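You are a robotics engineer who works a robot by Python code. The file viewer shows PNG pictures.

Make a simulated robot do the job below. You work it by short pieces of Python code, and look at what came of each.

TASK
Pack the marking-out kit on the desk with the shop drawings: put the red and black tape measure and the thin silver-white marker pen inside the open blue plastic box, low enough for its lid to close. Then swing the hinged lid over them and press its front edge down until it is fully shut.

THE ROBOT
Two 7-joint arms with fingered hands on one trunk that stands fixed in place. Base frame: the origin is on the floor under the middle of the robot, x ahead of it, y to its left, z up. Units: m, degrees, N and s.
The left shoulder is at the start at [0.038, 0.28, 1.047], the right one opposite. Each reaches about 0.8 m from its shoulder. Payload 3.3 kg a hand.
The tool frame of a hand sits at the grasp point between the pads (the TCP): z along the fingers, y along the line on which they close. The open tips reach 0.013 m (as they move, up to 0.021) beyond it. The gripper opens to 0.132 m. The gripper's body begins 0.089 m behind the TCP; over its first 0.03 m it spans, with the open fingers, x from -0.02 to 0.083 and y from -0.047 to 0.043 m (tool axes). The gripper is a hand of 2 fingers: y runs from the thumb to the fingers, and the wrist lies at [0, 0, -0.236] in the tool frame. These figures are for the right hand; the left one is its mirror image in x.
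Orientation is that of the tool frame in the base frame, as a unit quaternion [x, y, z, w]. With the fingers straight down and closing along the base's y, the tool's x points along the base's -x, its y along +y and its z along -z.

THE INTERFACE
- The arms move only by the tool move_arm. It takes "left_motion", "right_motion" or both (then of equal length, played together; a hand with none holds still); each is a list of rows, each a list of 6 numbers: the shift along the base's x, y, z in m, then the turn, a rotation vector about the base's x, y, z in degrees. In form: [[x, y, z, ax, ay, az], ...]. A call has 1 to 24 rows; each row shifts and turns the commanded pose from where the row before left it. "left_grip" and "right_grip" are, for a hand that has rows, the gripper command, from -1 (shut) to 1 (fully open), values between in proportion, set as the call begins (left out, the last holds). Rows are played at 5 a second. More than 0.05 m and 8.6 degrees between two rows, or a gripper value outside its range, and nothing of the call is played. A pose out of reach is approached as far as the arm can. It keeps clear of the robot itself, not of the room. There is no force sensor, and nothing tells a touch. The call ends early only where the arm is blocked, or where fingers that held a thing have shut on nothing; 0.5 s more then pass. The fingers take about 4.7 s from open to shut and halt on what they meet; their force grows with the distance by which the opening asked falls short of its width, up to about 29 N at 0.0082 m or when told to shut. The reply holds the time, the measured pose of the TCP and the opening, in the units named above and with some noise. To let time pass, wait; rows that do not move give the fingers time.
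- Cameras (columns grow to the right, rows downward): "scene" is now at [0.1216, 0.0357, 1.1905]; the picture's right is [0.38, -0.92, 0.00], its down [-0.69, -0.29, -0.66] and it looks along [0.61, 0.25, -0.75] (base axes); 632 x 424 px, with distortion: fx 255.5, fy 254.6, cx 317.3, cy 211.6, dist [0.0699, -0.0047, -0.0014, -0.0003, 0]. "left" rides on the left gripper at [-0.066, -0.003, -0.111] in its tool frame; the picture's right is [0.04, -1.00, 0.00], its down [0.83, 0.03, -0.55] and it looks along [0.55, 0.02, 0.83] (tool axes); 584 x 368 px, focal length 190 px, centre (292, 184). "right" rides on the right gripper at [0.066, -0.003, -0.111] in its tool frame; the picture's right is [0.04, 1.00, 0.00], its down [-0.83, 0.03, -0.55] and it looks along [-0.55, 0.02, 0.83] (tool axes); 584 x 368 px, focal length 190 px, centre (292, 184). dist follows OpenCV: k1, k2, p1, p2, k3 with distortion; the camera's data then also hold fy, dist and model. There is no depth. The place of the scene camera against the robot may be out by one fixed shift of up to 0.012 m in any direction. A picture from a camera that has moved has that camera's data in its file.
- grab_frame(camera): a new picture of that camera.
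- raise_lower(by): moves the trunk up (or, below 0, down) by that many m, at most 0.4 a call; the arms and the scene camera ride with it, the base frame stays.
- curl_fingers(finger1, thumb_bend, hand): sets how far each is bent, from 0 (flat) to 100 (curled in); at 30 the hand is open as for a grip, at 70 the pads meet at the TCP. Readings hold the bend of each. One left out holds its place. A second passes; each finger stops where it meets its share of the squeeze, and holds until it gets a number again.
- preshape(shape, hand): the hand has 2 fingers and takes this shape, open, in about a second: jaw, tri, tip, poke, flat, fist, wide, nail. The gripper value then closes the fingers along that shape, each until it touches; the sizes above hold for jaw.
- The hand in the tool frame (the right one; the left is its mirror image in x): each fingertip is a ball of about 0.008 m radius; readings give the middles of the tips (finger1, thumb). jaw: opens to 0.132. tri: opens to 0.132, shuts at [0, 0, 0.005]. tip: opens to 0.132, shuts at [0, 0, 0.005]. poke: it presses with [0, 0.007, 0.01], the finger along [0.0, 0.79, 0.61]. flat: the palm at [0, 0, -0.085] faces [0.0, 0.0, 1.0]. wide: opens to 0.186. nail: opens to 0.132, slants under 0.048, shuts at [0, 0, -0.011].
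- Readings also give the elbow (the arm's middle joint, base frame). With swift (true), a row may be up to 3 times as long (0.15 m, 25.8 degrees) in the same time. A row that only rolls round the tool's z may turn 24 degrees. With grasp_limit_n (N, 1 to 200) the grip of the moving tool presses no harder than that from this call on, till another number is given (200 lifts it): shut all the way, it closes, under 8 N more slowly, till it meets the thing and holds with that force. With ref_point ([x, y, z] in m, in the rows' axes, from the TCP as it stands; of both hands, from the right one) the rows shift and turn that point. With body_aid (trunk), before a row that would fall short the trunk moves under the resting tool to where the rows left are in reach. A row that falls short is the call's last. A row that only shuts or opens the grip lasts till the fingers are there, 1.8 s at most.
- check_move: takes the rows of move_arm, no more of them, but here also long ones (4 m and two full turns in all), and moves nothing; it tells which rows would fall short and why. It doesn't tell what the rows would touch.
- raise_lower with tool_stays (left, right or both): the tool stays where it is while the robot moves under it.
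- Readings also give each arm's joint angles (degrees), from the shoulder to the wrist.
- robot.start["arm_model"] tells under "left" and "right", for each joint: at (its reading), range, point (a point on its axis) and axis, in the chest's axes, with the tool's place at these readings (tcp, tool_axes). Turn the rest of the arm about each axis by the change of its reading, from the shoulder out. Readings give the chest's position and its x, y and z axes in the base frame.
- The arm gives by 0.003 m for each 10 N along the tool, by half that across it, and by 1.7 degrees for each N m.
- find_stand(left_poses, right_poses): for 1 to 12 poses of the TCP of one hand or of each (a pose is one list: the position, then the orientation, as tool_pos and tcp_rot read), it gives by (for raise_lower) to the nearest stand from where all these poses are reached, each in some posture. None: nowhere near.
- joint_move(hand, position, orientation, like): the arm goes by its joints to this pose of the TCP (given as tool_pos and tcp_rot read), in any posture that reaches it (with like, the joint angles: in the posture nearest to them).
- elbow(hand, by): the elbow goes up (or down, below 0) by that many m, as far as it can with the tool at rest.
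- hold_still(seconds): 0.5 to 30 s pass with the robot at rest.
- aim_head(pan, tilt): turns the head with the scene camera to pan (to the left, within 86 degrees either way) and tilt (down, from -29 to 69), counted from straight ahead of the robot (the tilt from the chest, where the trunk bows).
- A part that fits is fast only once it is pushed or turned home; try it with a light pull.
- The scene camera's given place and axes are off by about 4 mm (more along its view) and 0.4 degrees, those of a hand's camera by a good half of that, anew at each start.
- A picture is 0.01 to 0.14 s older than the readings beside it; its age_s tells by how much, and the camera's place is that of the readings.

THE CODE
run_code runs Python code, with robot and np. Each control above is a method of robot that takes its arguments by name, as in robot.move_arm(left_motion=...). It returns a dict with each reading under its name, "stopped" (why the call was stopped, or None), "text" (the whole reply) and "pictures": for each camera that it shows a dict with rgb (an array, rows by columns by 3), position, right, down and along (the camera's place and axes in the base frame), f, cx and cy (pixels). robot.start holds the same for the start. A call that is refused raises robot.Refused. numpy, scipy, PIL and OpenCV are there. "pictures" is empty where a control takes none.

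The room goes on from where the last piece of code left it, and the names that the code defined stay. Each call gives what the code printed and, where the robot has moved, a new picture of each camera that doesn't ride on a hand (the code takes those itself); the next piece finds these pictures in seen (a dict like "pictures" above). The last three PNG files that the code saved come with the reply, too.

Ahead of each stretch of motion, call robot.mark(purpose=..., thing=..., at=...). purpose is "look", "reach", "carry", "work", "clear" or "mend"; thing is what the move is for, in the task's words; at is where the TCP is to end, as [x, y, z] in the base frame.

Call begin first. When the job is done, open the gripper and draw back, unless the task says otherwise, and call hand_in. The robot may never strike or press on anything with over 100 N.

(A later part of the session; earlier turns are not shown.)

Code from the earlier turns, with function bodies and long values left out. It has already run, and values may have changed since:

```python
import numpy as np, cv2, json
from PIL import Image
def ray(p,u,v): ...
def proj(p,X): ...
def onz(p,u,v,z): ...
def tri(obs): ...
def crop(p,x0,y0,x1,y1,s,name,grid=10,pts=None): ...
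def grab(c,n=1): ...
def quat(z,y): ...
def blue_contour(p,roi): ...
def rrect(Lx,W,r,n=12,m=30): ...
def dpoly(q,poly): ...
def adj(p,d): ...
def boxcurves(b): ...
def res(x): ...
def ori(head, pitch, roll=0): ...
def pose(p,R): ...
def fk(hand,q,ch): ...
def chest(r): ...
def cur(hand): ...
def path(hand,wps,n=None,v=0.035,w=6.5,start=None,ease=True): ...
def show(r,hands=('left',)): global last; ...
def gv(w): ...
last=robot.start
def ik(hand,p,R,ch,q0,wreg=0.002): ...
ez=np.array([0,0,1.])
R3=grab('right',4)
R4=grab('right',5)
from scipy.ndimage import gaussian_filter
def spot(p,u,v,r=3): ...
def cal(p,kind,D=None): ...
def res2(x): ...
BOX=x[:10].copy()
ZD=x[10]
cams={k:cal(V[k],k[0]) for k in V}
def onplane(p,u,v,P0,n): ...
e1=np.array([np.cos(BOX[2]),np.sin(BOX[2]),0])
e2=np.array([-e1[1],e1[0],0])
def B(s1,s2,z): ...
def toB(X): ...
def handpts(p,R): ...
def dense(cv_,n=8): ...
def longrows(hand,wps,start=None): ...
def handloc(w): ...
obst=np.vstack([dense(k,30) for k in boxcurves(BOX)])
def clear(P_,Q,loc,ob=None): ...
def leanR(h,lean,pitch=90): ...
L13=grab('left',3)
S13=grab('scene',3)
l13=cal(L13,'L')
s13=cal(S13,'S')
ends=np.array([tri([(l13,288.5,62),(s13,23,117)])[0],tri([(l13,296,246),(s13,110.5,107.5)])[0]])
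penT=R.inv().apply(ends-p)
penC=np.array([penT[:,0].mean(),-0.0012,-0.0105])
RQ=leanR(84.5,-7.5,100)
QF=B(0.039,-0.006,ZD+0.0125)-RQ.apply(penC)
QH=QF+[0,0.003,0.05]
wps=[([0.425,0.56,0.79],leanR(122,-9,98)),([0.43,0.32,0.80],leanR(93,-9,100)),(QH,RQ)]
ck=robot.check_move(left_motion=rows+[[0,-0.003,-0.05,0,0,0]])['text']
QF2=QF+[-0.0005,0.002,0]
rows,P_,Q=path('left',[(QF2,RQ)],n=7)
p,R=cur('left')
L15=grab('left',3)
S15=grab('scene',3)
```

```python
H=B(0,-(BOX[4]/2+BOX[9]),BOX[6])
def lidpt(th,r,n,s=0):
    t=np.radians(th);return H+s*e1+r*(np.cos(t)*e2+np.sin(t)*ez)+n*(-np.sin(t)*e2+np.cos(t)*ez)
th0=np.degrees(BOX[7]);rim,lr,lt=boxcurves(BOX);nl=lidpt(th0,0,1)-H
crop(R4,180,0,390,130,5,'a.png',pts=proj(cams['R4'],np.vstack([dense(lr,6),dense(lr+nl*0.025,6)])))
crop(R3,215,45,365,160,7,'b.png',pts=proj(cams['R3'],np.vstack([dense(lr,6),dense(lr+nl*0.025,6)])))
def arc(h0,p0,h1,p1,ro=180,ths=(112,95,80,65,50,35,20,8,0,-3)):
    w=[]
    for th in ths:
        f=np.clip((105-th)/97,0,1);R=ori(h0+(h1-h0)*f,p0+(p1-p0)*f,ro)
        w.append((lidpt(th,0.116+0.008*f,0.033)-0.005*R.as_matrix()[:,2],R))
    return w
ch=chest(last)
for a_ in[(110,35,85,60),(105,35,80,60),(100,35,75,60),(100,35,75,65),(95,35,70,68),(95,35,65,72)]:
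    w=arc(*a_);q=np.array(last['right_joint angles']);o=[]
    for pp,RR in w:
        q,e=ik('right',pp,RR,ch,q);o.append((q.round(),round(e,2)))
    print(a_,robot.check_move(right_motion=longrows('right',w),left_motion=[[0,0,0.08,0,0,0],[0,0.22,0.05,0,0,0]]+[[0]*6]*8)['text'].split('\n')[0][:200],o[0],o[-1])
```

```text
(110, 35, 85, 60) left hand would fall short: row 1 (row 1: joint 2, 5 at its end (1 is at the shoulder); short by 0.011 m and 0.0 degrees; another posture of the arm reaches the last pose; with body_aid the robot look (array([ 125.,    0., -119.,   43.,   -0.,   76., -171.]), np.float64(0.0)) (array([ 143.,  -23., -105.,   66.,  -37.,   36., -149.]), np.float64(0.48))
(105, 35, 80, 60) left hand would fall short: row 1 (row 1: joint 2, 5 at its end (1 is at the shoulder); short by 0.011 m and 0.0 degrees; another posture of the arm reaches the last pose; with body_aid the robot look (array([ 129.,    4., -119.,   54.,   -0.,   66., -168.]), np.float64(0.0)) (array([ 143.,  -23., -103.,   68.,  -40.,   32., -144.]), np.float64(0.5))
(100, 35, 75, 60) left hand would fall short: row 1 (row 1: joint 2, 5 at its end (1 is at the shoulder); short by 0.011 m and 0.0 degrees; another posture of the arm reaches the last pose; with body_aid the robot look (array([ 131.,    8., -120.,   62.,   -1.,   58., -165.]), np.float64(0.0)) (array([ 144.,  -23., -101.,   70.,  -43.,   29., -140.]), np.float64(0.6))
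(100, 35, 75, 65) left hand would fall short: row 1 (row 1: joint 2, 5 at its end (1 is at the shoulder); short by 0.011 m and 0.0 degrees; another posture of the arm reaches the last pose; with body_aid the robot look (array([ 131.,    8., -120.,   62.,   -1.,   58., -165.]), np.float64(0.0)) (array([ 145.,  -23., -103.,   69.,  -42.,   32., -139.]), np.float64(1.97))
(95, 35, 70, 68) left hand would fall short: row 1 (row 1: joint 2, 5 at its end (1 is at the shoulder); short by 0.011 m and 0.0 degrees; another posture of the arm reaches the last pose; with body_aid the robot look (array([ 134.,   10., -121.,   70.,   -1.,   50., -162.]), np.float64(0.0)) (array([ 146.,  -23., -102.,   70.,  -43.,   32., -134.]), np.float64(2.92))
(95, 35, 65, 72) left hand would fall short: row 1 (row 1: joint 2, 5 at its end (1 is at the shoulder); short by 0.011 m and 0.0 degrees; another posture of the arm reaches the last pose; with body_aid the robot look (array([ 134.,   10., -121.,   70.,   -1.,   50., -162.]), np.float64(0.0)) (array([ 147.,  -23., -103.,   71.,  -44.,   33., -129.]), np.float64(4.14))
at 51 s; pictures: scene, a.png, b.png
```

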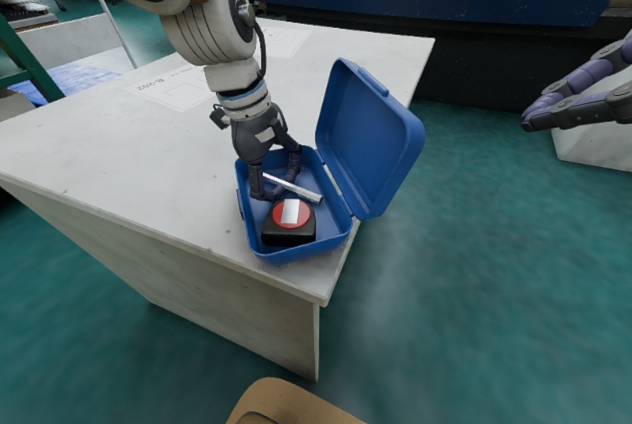

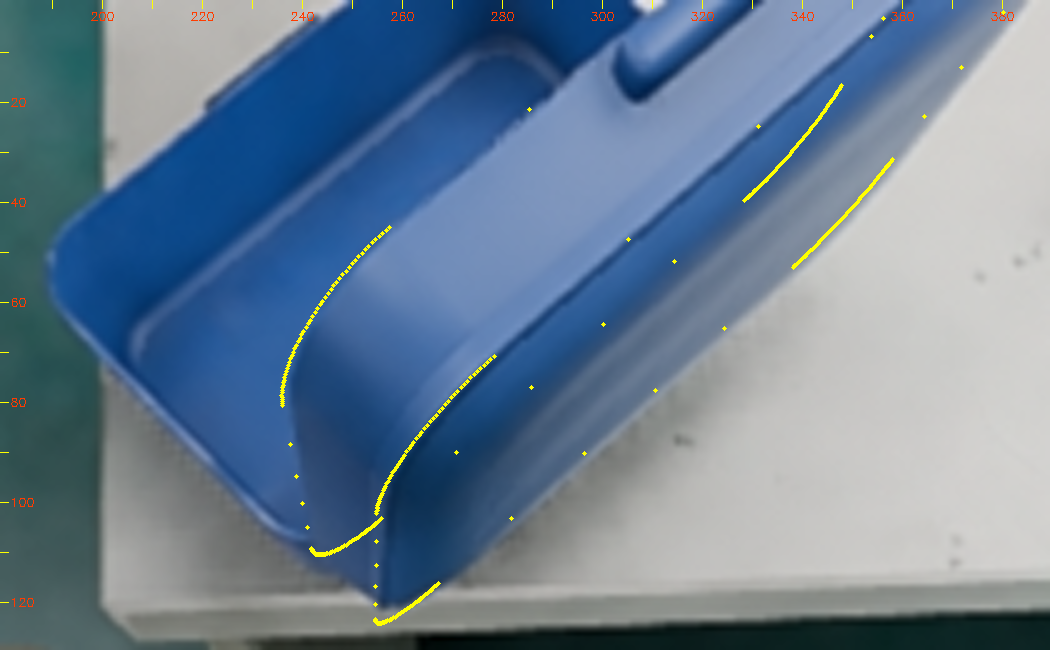

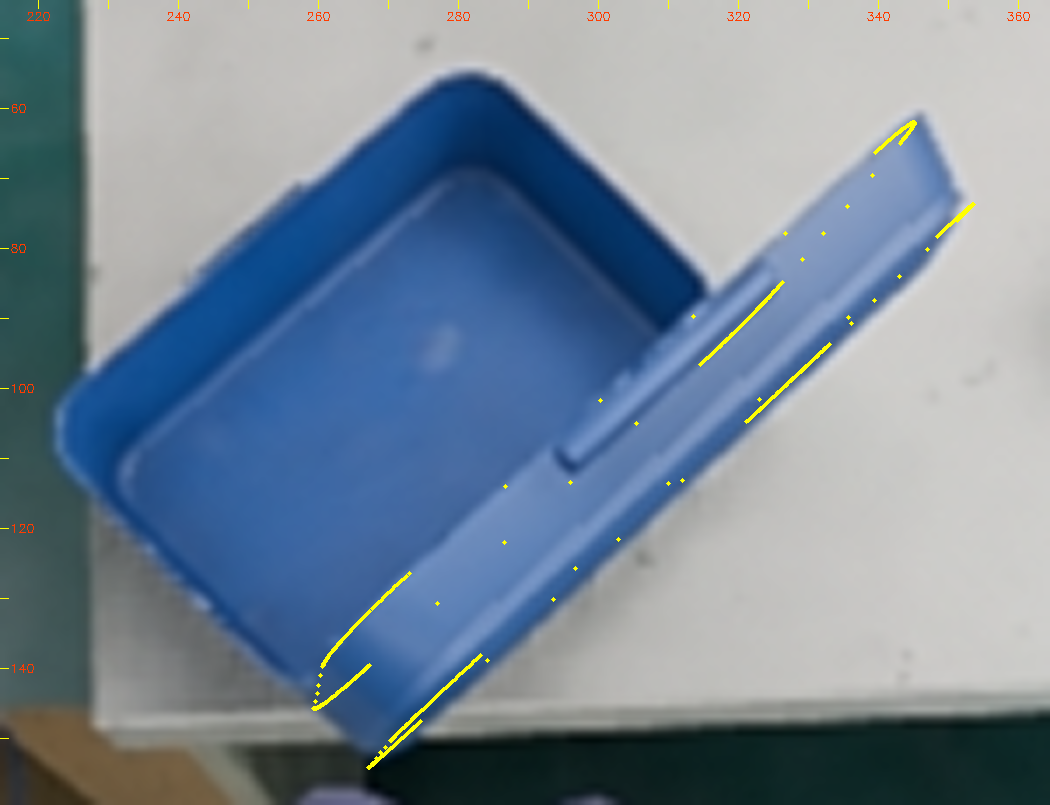

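```python
p,R=cur('left')
LW=[(p+[-0.003,0.006,0.055],R),(p+[-0.02,0.07,0.10],R),([0.38,0.42,0.85],R)]
lrows=longrows('left',LW)
for a_ in[(105,35,85,55),(105,35,80,52),(100,35,80,50),(100,35,75,48),(100,35,90,50)]:
    w=arc(*a_,ths=(112,95,80,65,50,35,20,8,0,-6));q=np.array(last['right_joint angles']);o=[]
    for pp,RR in w:
        q,e=ik('right',pp,RR,ch,q);o.append((q.round(),round(e,2)))
    print(a_,robot.check_move(right_motion=longrows('right',w),left_motion=lrows+[[0]*6]*7)['text'][:300],o[-1])
```

```text
(105, 35, 85, 55) right hand would fall short: row 9, 10 (row 9: the arm would meet the robot's body; short by 0.016 m and 0.0 degrees; the last pose is in reach with the trunk moved by -0.1 m; with body_aid the robot looks for a place from which the rows are in reach)
left fingertips at the last pose, as now bent (b (array([ 146.,  -21., -113.,   74.,  -21.,   32., -138.]), np.float64(0.0))
(105, 35, 80, 52) every row is in reach
left fingertips at the last pose, as now bent (base frame): [[0.367, 0.424, 0.86], [0.394, 0.421, 0.862]]
right fingertips at the last pose, as now bent (base frame): [[0.378, 0.22, 0.781], [0.365, 0.222, 0.781]] (array([ 146.,  -19., -111.,   80.,  -22.,   23., -134.]), np.float64(0.0))
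(100, 35, 80, 50) every row is in reach
left fingertips at the last pose, as now bent (base frame): [[0.367, 0.424, 0.86], [0.394, 0.421, 0.862]]
right fingertips at the last pose, as now bent (base frame): [[0.378, 0.22, 0.781], [0.365, 0.222, 0.781]] (array([ 146.,  -17., -112.,   83.,  -20.,   20., -133.]), np.float64(0.0))
(100, 35, 75, 48) every row is in reach
left fingertips at the last pose, as now bent (base frame): [[0.367, 0.424, 0.86], [0.394, 0.421, 0.862]]
right fingertips at the last pose, as now bent (base frame): [[0.378, 0.22, 0.781], [0.365, 0.223, 0.781]] (array([ 146.,  -17., -111.,   87.,  -22.,   13., -128.]), np.float64(0.0))
(100, 35, 90, 50) every row is in reach
left fingertips at the last pose, as now bent (base frame): [[0.367, 0.424, 0.86], [0.394, 0.421, 0.862]]
right fingertips at the last pose, as now bent (base frame): [[0.378, 0.221, 0.781], [0.365, 0.221, 0.781]] (array([ 143.,  -17., -114.,   78.,  -15.,   28., -143.]), np.float64(0.0))
at 51 s; pictures: scene
```

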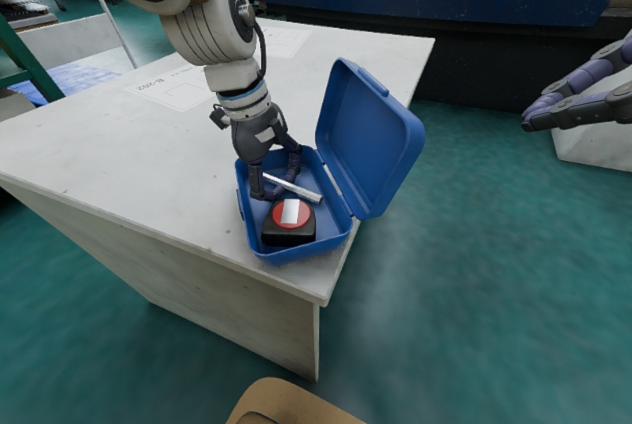

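```python
AR=(103,35,88,48)
lrows,P_,Q=path('left',LW,n=13);lrows=[[0]*6]*4+lrows
rrows,PR,QR=path('right',arc(*AR,ths=(113,)),n=11);rrows=[[0]*6]*6+rrows
ck=robot.check_move(left_motion=lrows,right_motion=rrows)['text'];print(ck)
print(clear(PR,QR,handloc(0)*[-1,1,1],np.vstack([obst,dense(lr+nl*.025,30)])).round(3))
if ck.startswith('every row'):
    robot.mark(purpose='clear',thing='thin silver-white marker pen',at=[0.38,0.42,0.85])
    show(robot.move_arm(left_motion=lrows,right_motion=rrows,left_grip=gv(0.023)),('left','right'))
    L16=grab('left',3);S16=grab('scene',3);R16=grab('right',3)
    crop(L16,0,0,584,368,2,'a.png',grid=20);crop(S16,200,30,480,280,4,'b.png',pts=proj(cal(S16,'S'),boxcurves(BOX)[0]));crop(R16,0,0,584,368,2,'c.png',grid=20)
```

```text
every row is in reach
left fingertips at the last pose, as now bent (base frame): [[0.367, 0.424, 0.86], [0.393, 0.421, 0.862]]
right fingertips at the last pose, as now bent (base frame): [[0.511, 0.068, 0.855], [0.498, 0.065, 0.855]]
[0.071 0.064 0.055 0.044 0.034 0.027 0.022 0.02  0.02  0.018 0.017 0.017]
t 56.3 stopped None
left [0.381, 0.4197, 0.849] [-0.662, 0.742, -0.108, -0.022] w 0.0231 [68.0, 53.0] [[0.0001, 0.0197, -0.0108], [-0.0002, -0.0202, -0.0107]] q [5.7, 139.4, 18.0, 96.2, -72.8, 56.6, -65.1] elbow [0.122, 0.4616, 1.104]
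right [0.508, 0.0642, 0.8574] [0.555, 0.694, 0.288, -0.358] w 0.0006 [72.0, 69.0] [[0.0006, 0.0047, 0.0039], [0.0005, -0.0093, 0.0038]] q [130.4, 6.8, -120.8, 58.7, 1.5, 62.2, -165.9] elbow [0.3308, -0.2894, 1.0081]
chest [0.0515, 0.0011, 0.8871] [0.9745, -0.0002, -0.2242]
at 56 s; pictures: scene, a.png, b.png, c.png
```

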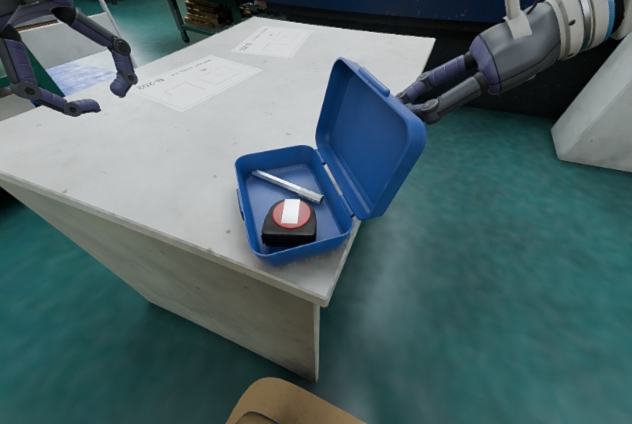

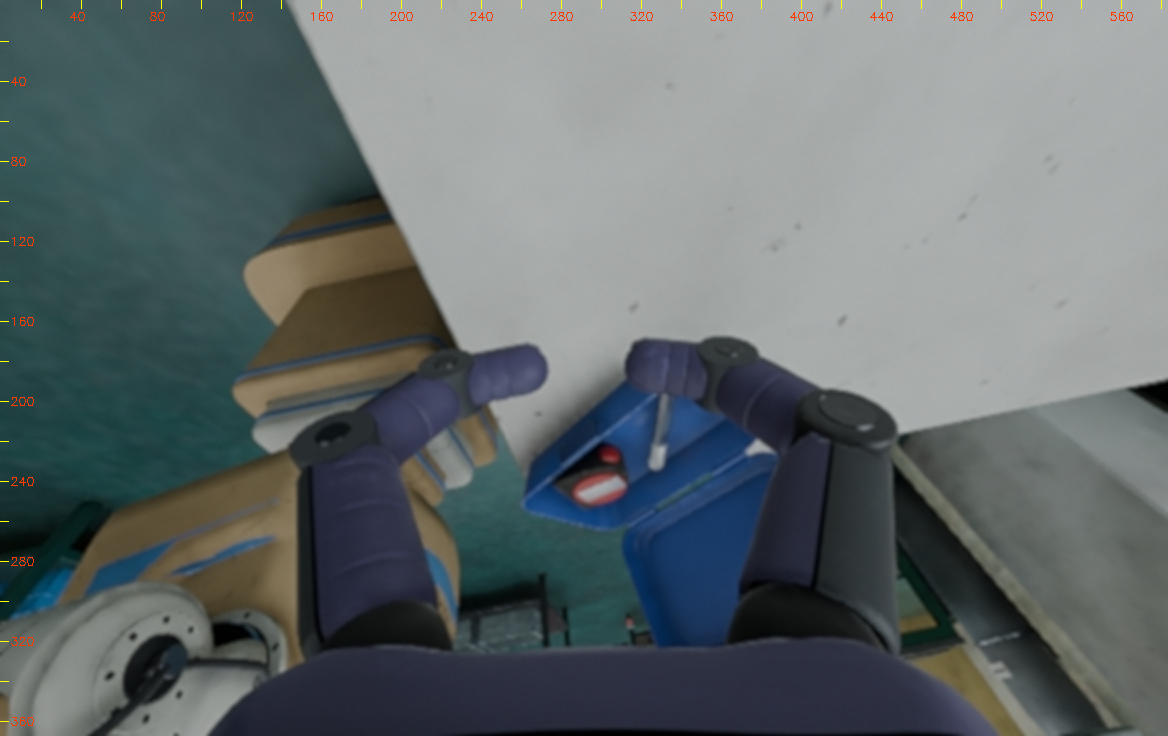

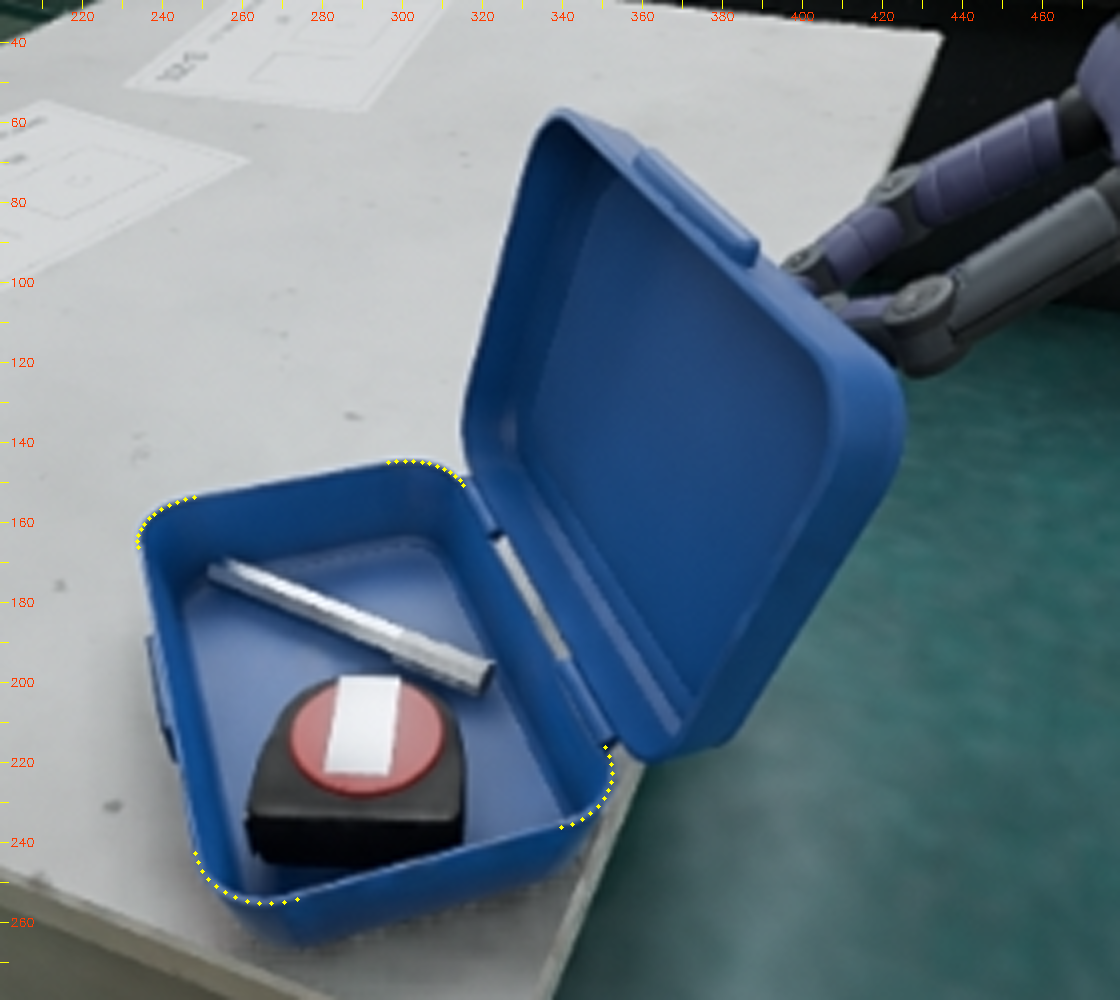

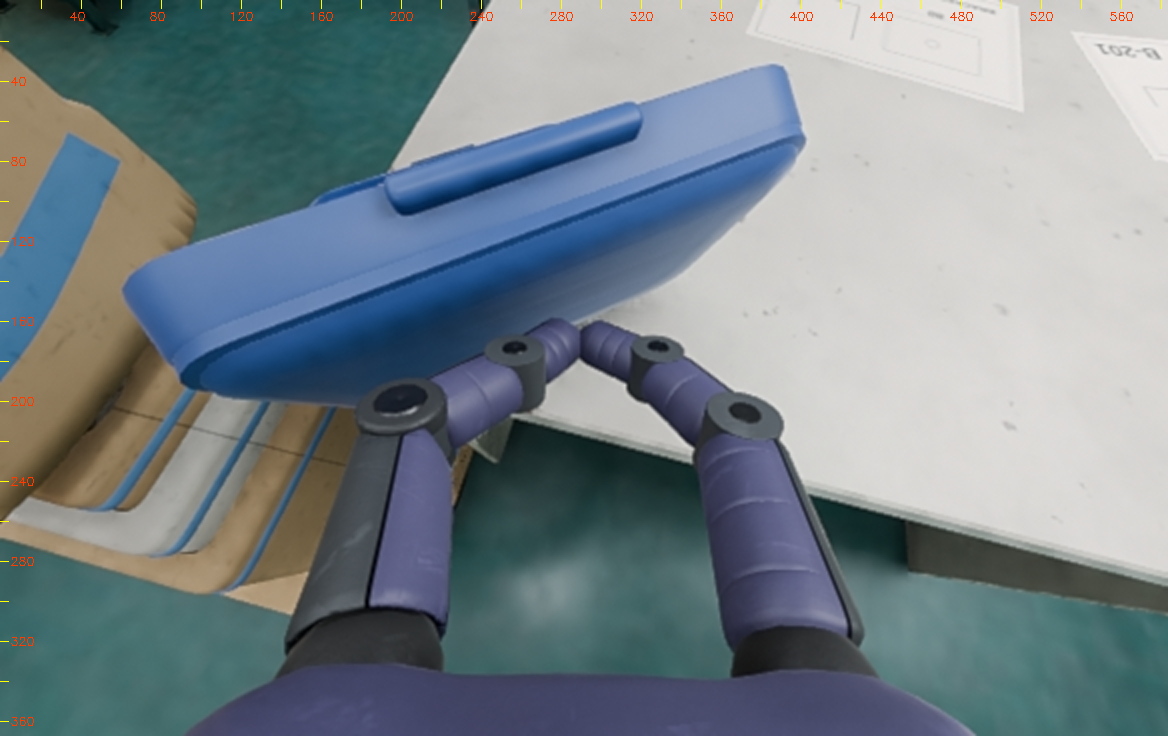

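```python
w=arc(*AR,ths=np.arange(108,59,-4.8))
rows=longrows('right',w)
ck=robot.check_move(right_motion=rows)['text'];print(len(rows),ck)
if ck.startswith('every row'):
    robot.mark(purpose='work',thing='hinged lid',at=w[-1][0].tolist())
    show(robot.move_arm(right_motion=rows),('right',))
    S17=grab('scene',3);R17=grab('right',3)
    b=BOX.copy();b[7]=np.radians(60)
    crop(S17,200,30,480,280,4,'b.png',pts=proj(cal(S17,'S'),np.vstack(boxcurves(b)[:2])));crop(R17,0,0,584,368,2,'c.png',grid=20)
```

```text
11 every row is in reach
right fingertips at the last pose, as now bent (base frame): [[0.439, 0.149, 0.882], [0.426, 0.148, 0.882]]
t 58.8 stopped None
right [0.4357, 0.1461, 0.8846] [0.608, 0.676, 0.28, -0.31] w 0.0005 [71.0, 69.0] [[0.0003, 0.0058, 0.0049], [0.0005, -0.0093, 0.0038]] q [142.8, -0.1, -115.5, 73.2, -6.5, 45.1, -152.5] elbow [0.2981, -0.2551, 1.0603]
chest [0.0511, 0.0016, 0.8871] [0.9746, -0.0004, -0.2238]
at 59 s; pictures: scene, b.png, c.png
```

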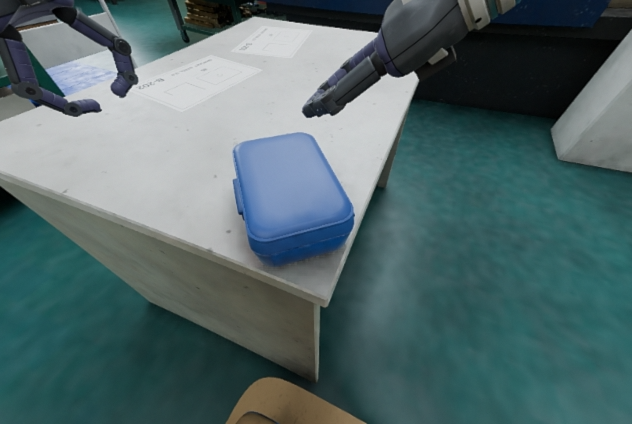

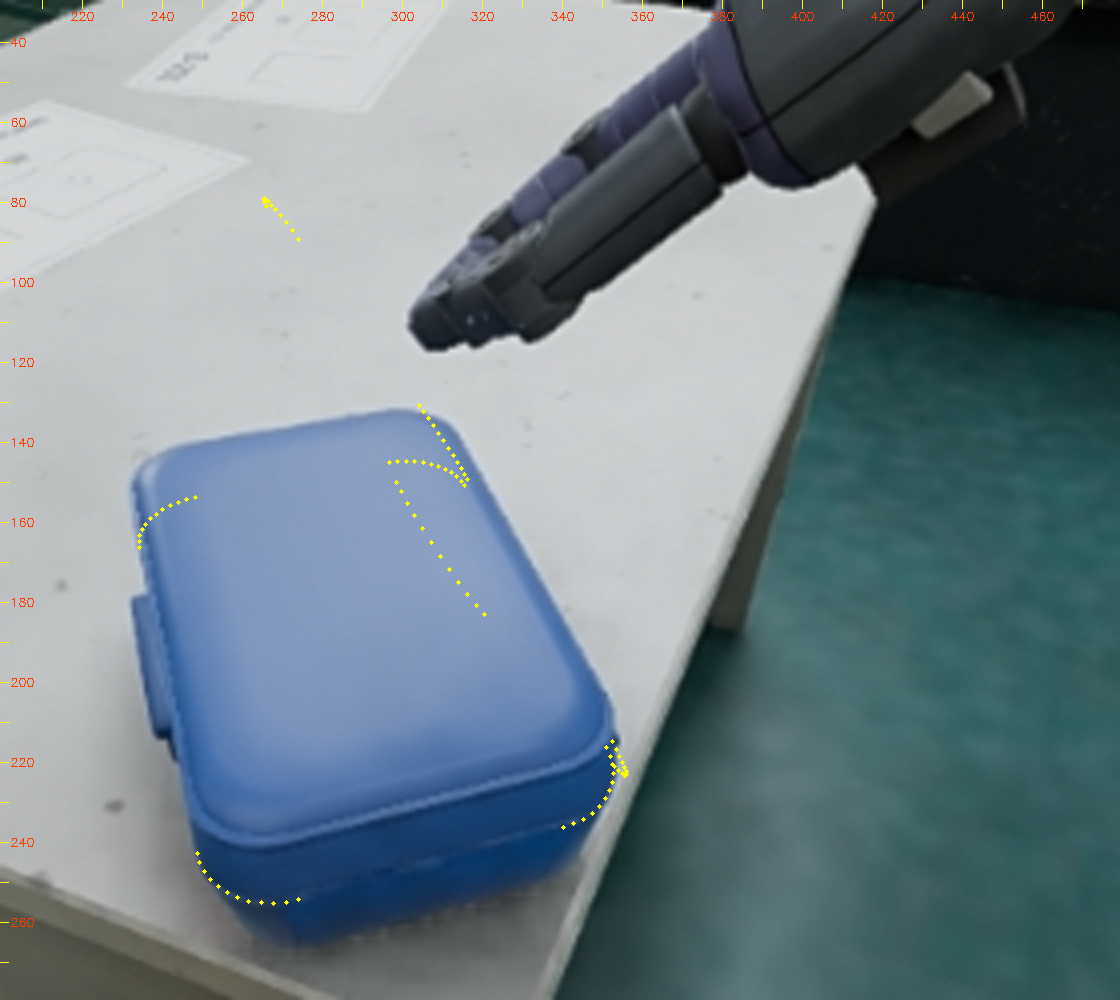

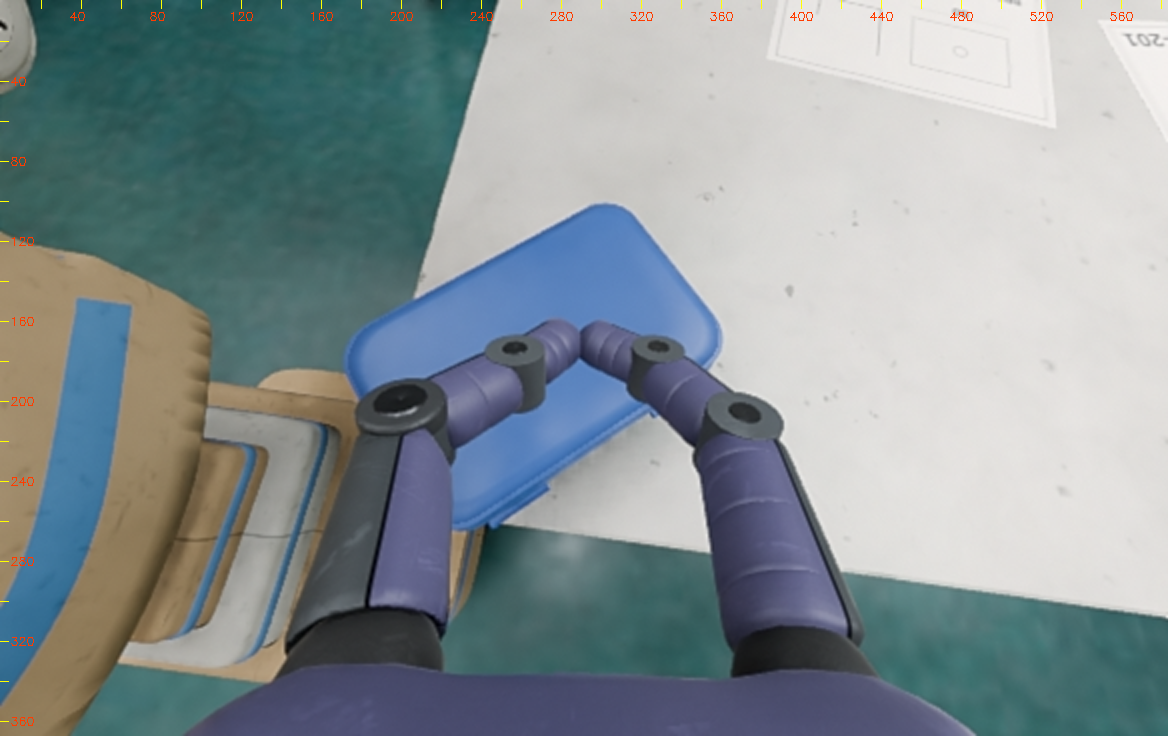

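```python
S18=grab('scene',6);L18=grab('left',6)
RZ=ori(88,48,180);zZ=RZ.as_matrix()[:,2]
def tipat(z): return B(0.002,0.052,z)-0.005*zZ
rows,P_,Q=path('right',[(tipat(0.835)-e2*0.008,RZ),(tipat(0.804),RZ)],n=8)
rows+=[[0,0,-0.005,0,0,0],[0,0,-0.004,0,0,0],[0,0,-0.003,0,0,0],[0,0,-0.003,0,0,0]]
ck=robot.check_move(right_motion=rows)['text'];print(len(rows),ck)
if ck.startswith('every row'):
    robot.mark(purpose='work',thing='front edge of the hinged lid',at=tipat(0.789).tolist())
    show(robot.move_arm(right_motion=rows),('right',))
    p,R=cur('right');print('cmd',tipat(0.789),'tips',toB(p+R.apply(np.array(last['right_fingertips']))))
    S19=grab('scene',6);L19=grab('left',6);R19=grab('right',3)
    def side(a,b,box,s,name):
        x0,y0,x1,y1=box
        im=np.hstack([cv2.resize(k['rgb'][y0:y1,x0:x1],None,fx=s,fy=s,interpolation=cv2.INTER_CUBIC) for k in(a,b)])
        Image.fromarray((255*(im/255.)**0.7).astype(np.uint8)).save(name)
    side(S18,S19,(220,160,365,275),6,'a.png');side(L18,L19,(250,175,350,280),7,'b.png');crop(R19,0,0,584,368,2,'c.png',grid=20)
```

```text
12 every row is in reach
right fingertips at the last pose, as now bent (base frame): [[0.38, 0.221, 0.789], [0.366, 0.221, 0.79]]
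t 61.4 stopped None
right [0.3741, 0.219, 0.8072] [0.667, 0.648, 0.263, -0.255] w 0.0012 [73.0, 69.0] [[0.0012, 0.0016, 0.0037], [-0.0001, -0.0076, 0.0019]] q [145.2, -14.3, -115.1, 80.8, -10.8, 26.2, -139.5] elbow [0.2752, -0.1819, 1.0639]
chest [0.048, 0.0013, 0.8892] [0.9755, -0.0002, -0.2199]
cmd [0.3758 0.2179 0.7927] tips [[ 0.0027  0.0529  0.8053]
 [-0.0056  0.0576  0.8057]]
at 61 s; pictures: scene, a.png, b.png, c.png
```

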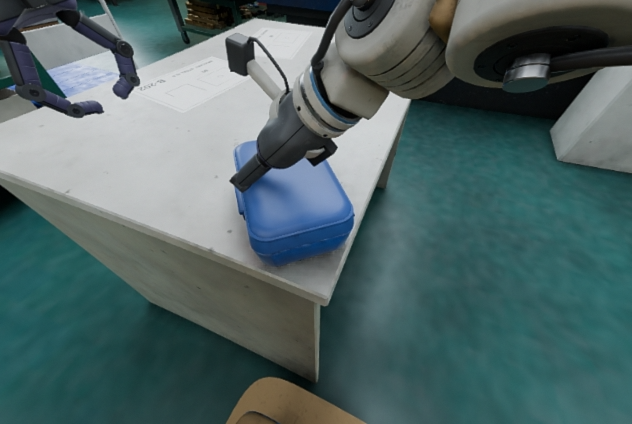

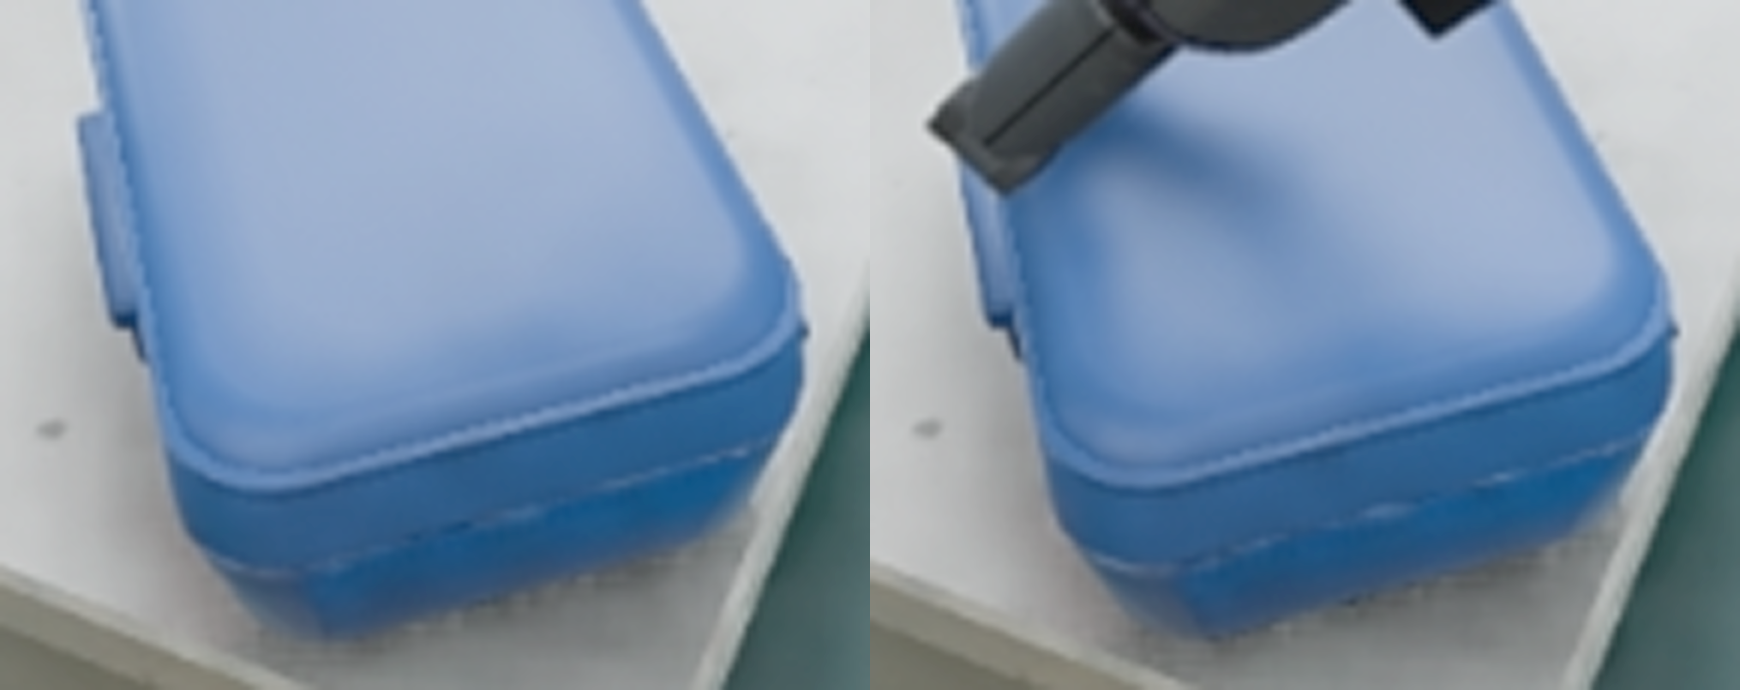

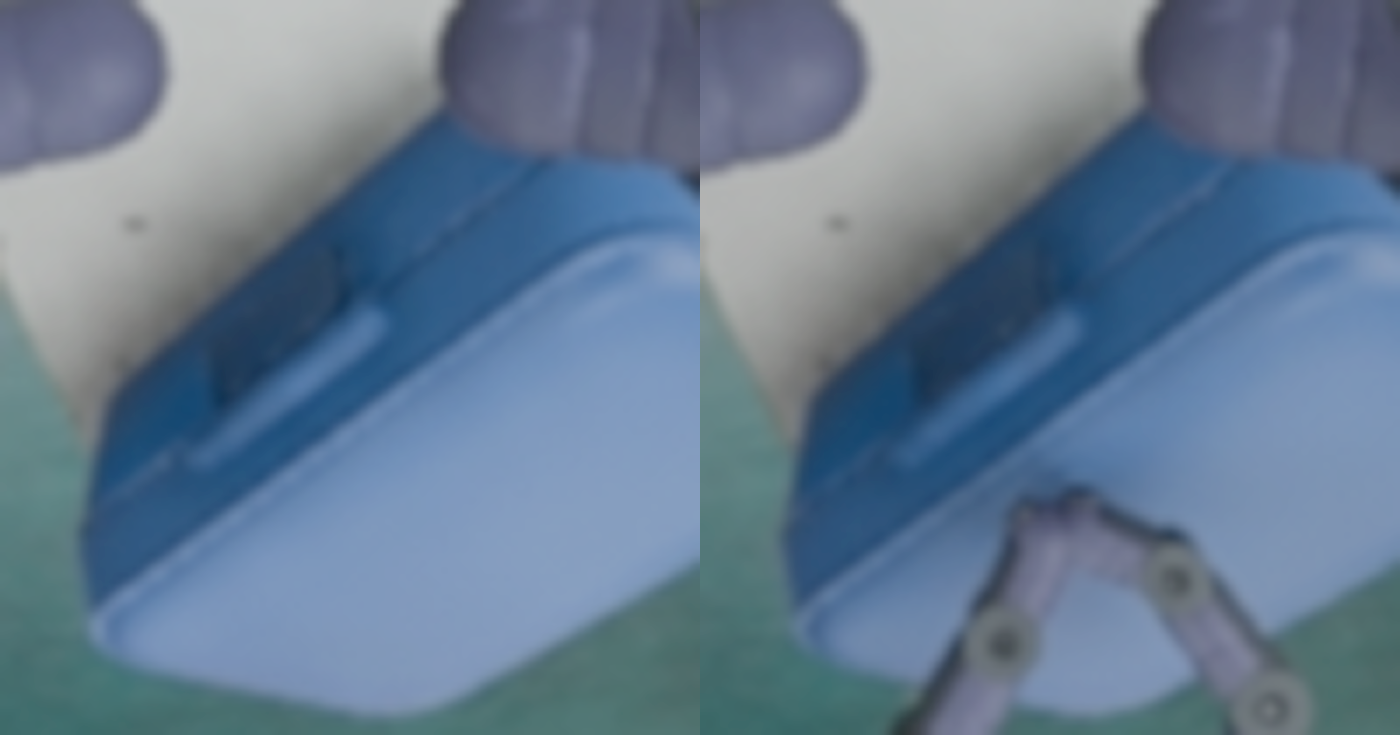

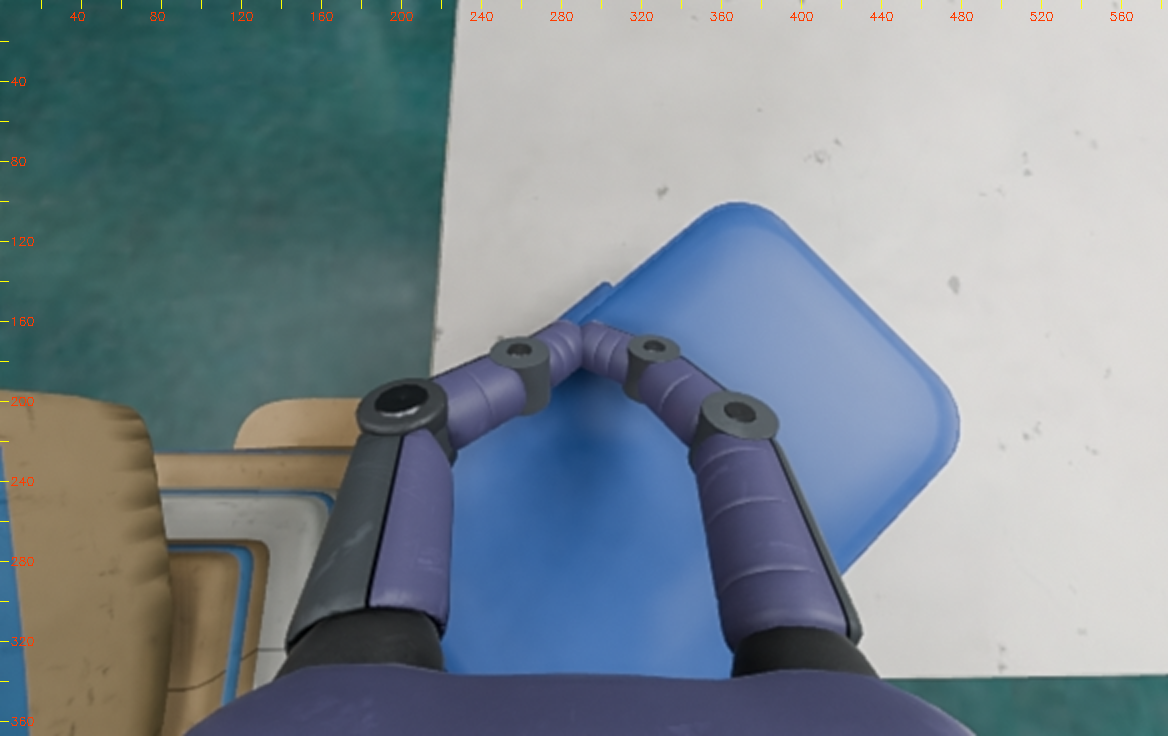

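```python
def rect(p,kind,f,us,vs):
    U,W=np.meshgrid(us,vs);X=np.array([f(a,b) for a,b in zip(U.ravel(),W.ravel())]);uv=proj(cal(p,kind),X).reshape(U.shape+(2,)).astype(np.float32)
    return cv2.remap(p['rgb'],uv[...,0],uv[...,1],cv2.INTER_CUBIC)
zs=np.arange(0.80,0.715,-0.0003)
def views(Sp,Lp):
    a=rect(Sp,'S',lambda s,z:B(-0.105,s,z),np.arange(0.075,-0.075,-0.0003),zs)
    b=rect(Lp,'L',lambda s,z:B(s,0.069,z),np.arange(-0.11,0.11,0.0003),zs)
    return np.hstack([a,b])
v18,v19=views(S18,L18),views(S19,L19)
Image.fromarray((255*(np.vstack([v18,v19])/255.)**0.6).astype(np.uint8)).save('a.png')
def edges(v):
    g=v.astype(float).mean(2);o=[]
    for c0,c1 in[(100,160),(220,280),(340,400),(610,700),(1020,1080)]:
        pr=gaussian_filter(g[:,c0:c1].mean(1),2);d=np.diff(pr);m=(zs[1:]>0.772)&(zs[1:]<0.79);i=np.where(m)[0][d[m].argmin()]
        o.append(round(float(zs[i]),4))
    return o
print(edges(v18),edges(v19))
for Sp,Lp in((S18,L18),(S19,L19)):print(onz(cal(Sp,'S'),*spot(Sp,229,231),ZD),onz(cal(Lp,'L'),*spot(Lp,269,206.5),ZD))
```

```text
[0.7901, 0.7901, 0.7901, 0.7835, 0.7847] [0.7901, 0.7901, 0.7901, 0.7823, 0.7832]
[0.3313 0.244  0.7192] [0.3281 0.2471 0.7192]
[0.3311 0.244  0.7192] [0.3278 0.2486 0.7192]
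at 61 s; pictures: a.png
```

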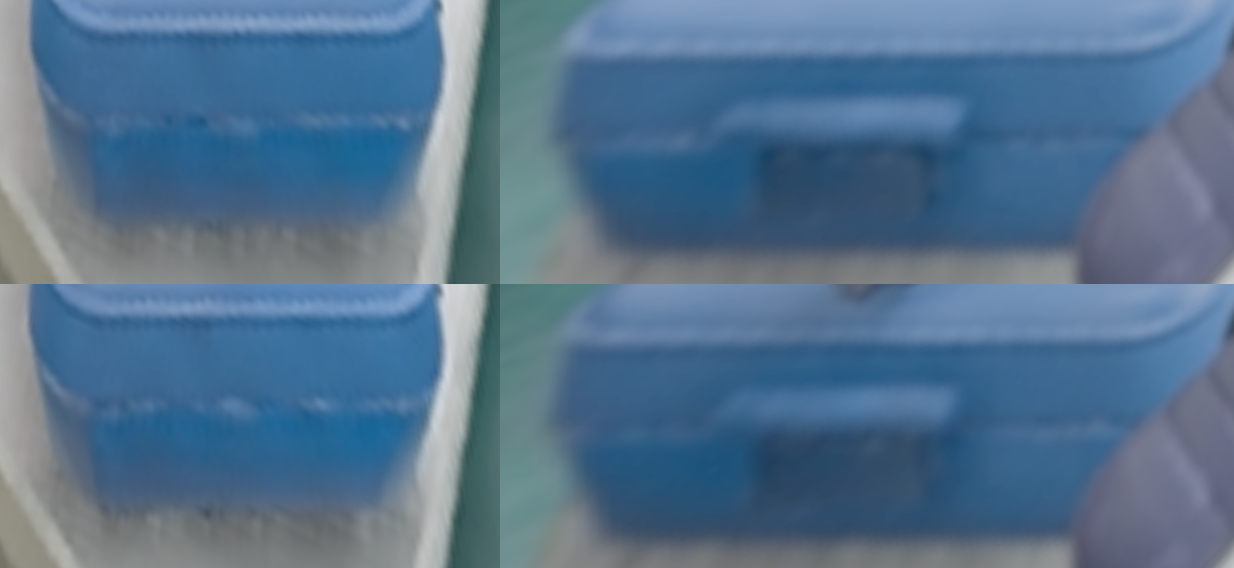

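```python
p,R=cur('right')
rows,P_,Q=path('right',[(p+[0,-0.005,0.05],R),([0.40,0.02,0.915],R)],n=11)
ck=robot.check_move(right_motion=rows)['text'];print(ck)
if ck.startswith('every row'):
    robot.mark(purpose='clear',thing='hinged lid',at=[0.40,0.02,0.90])
    show(robot.move_arm(right_motion=rows,right_grip=gv(0.07)),('left','right'))
    S20=grab('scene',6);L20=grab('left',6);R20=grab('right',3)
    v20=views(S20,L20);print(edges(v20),onz(cal(L20,'L'),*spot(L20,269,206.5),ZD))
    Image.fromarray((255*(np.vstack([v18,v19,v20])/255.)**0.6).astype(np.uint8)).save('a.png')
    b=BOX.copy();b[7]=0
    crop(S20,200,100,400,290,5,'b.png',pts=proj(cal(S20,'S'),boxcurves(b)[0][::3]));crop(R20,0,0,584,368,2,'c.png',grid=20)
```

```text
every row is in reach
right fingertips at the last pose, as now bent (base frame): [[0.404, 0.021, 0.898], [0.394, 0.02, 0.899]]
t 64.2 stopped None
left [0.3799, 0.4192, 0.8497] [-0.662, 0.742, -0.107, -0.022] w 0.0231 [68.0, 53.0] [[0.0001, 0.0197, -0.0108], [-0.0002, -0.0202, -0.0107]] q [5.4, 139.3, 18.0, 96.2, -72.6, 56.3, -65.0] elbow [0.121, 0.4662, 1.1072]
right [0.4, 0.0166, 0.9011] [0.67, 0.65, 0.256, -0.249] w 0.0704 [49.0, 49.0] [[0.0001, 0.0431, 0.0051], [-0.0005, -0.0436, 0.0052]] q [158.5, 20.5, -119.3, 99.8, -14.1, 43.6, -149.5] elbow [0.2324, -0.3567, 1.1129]
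chest [0.0497, 0.0016, 0.8885] [0.975, -0.0003, -0.2223]
[0.7901, 0.7901, 0.7901, 0.7844, 0.7853] [0.3287 0.2461 0.7192]
at 64 s; pictures: scene, a.png, b.png, c.png
```

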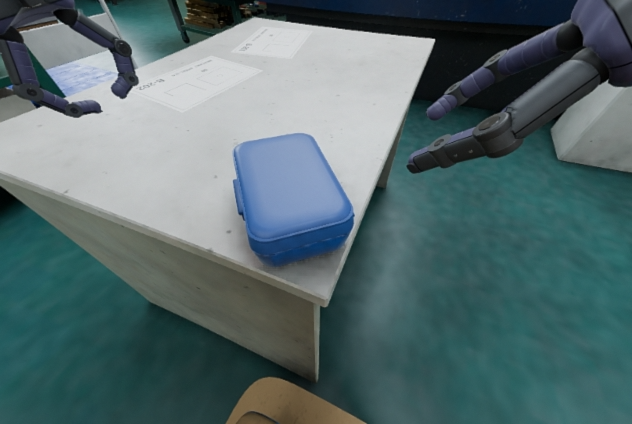

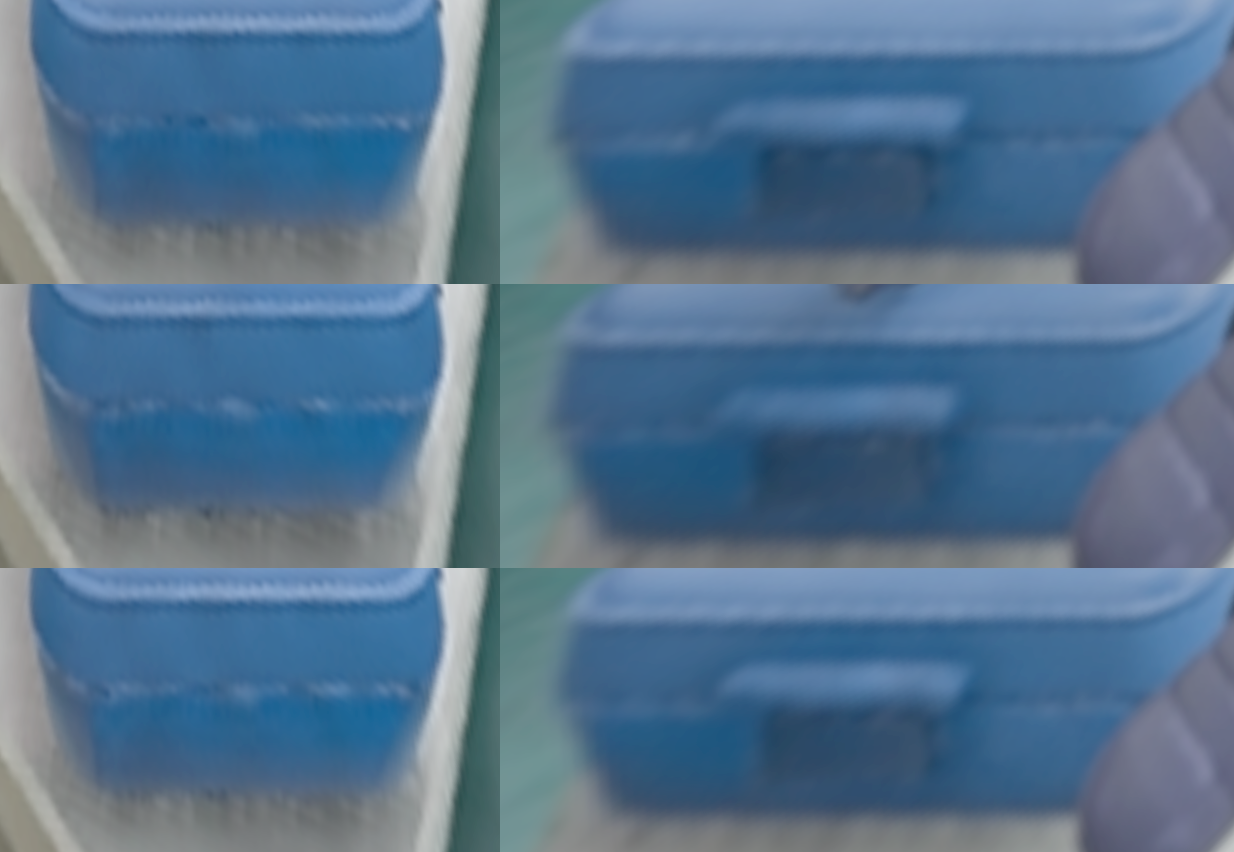

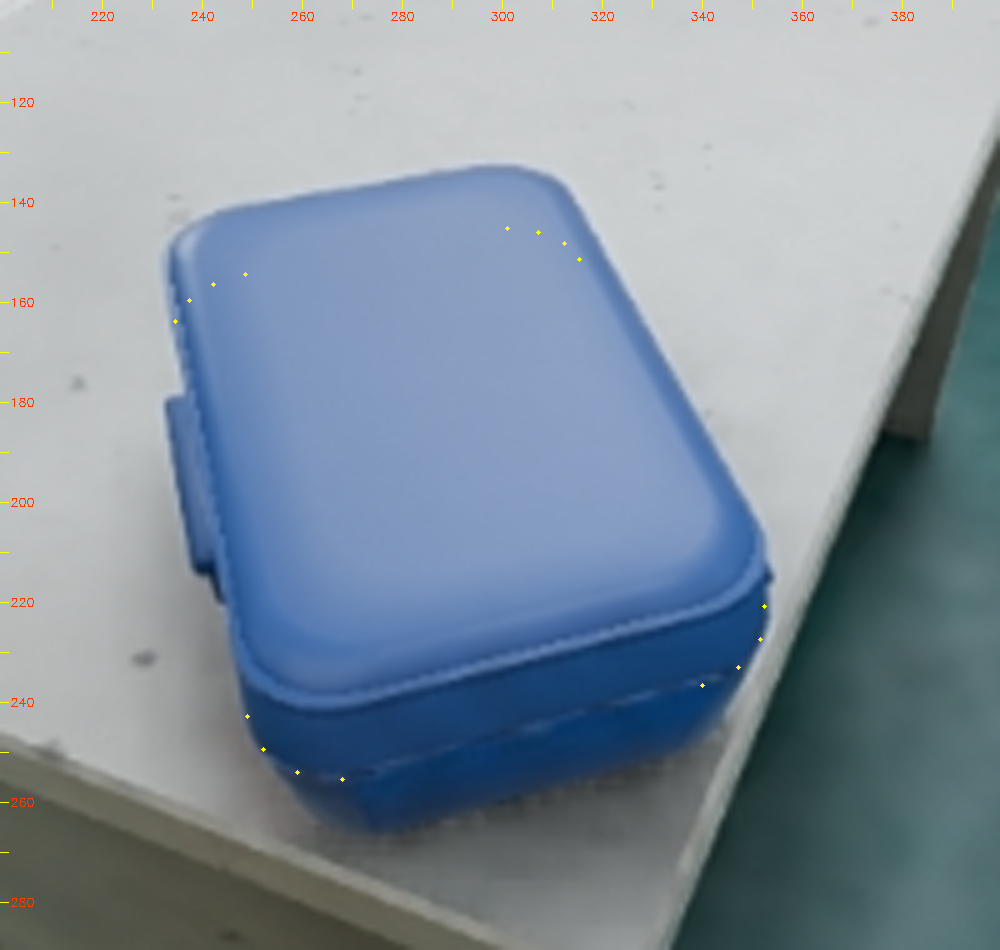

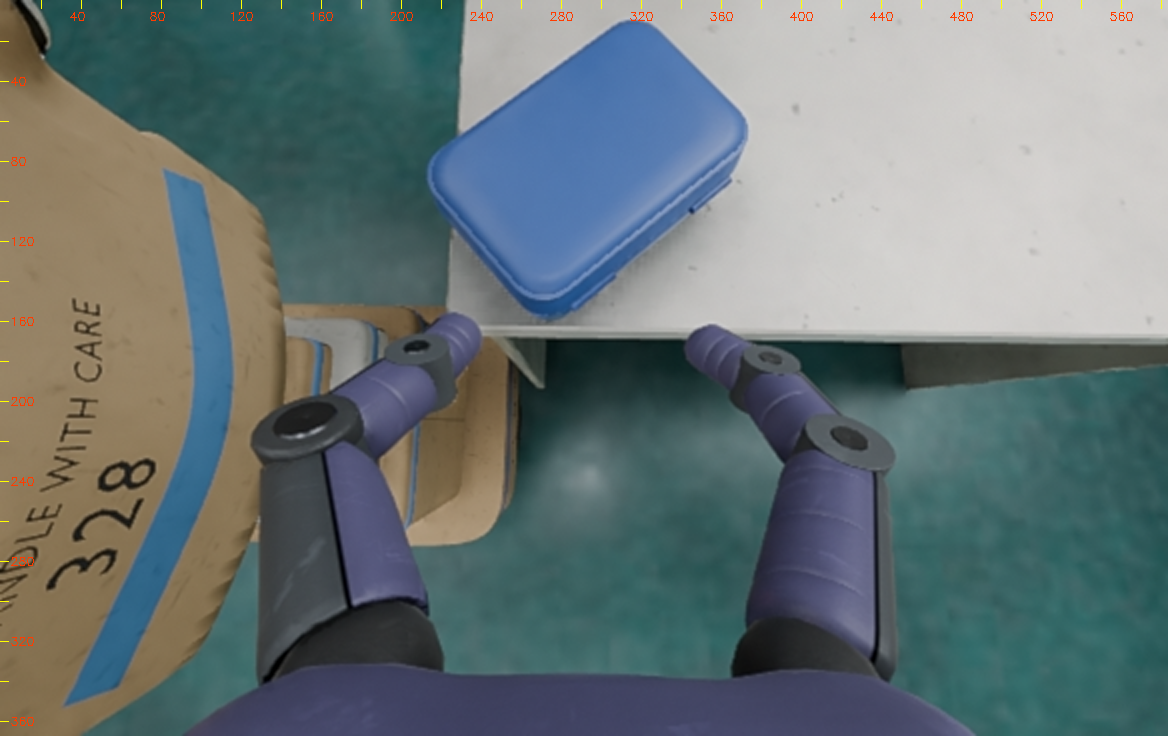

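Request:
hand_in()

```text
Handed in.
```

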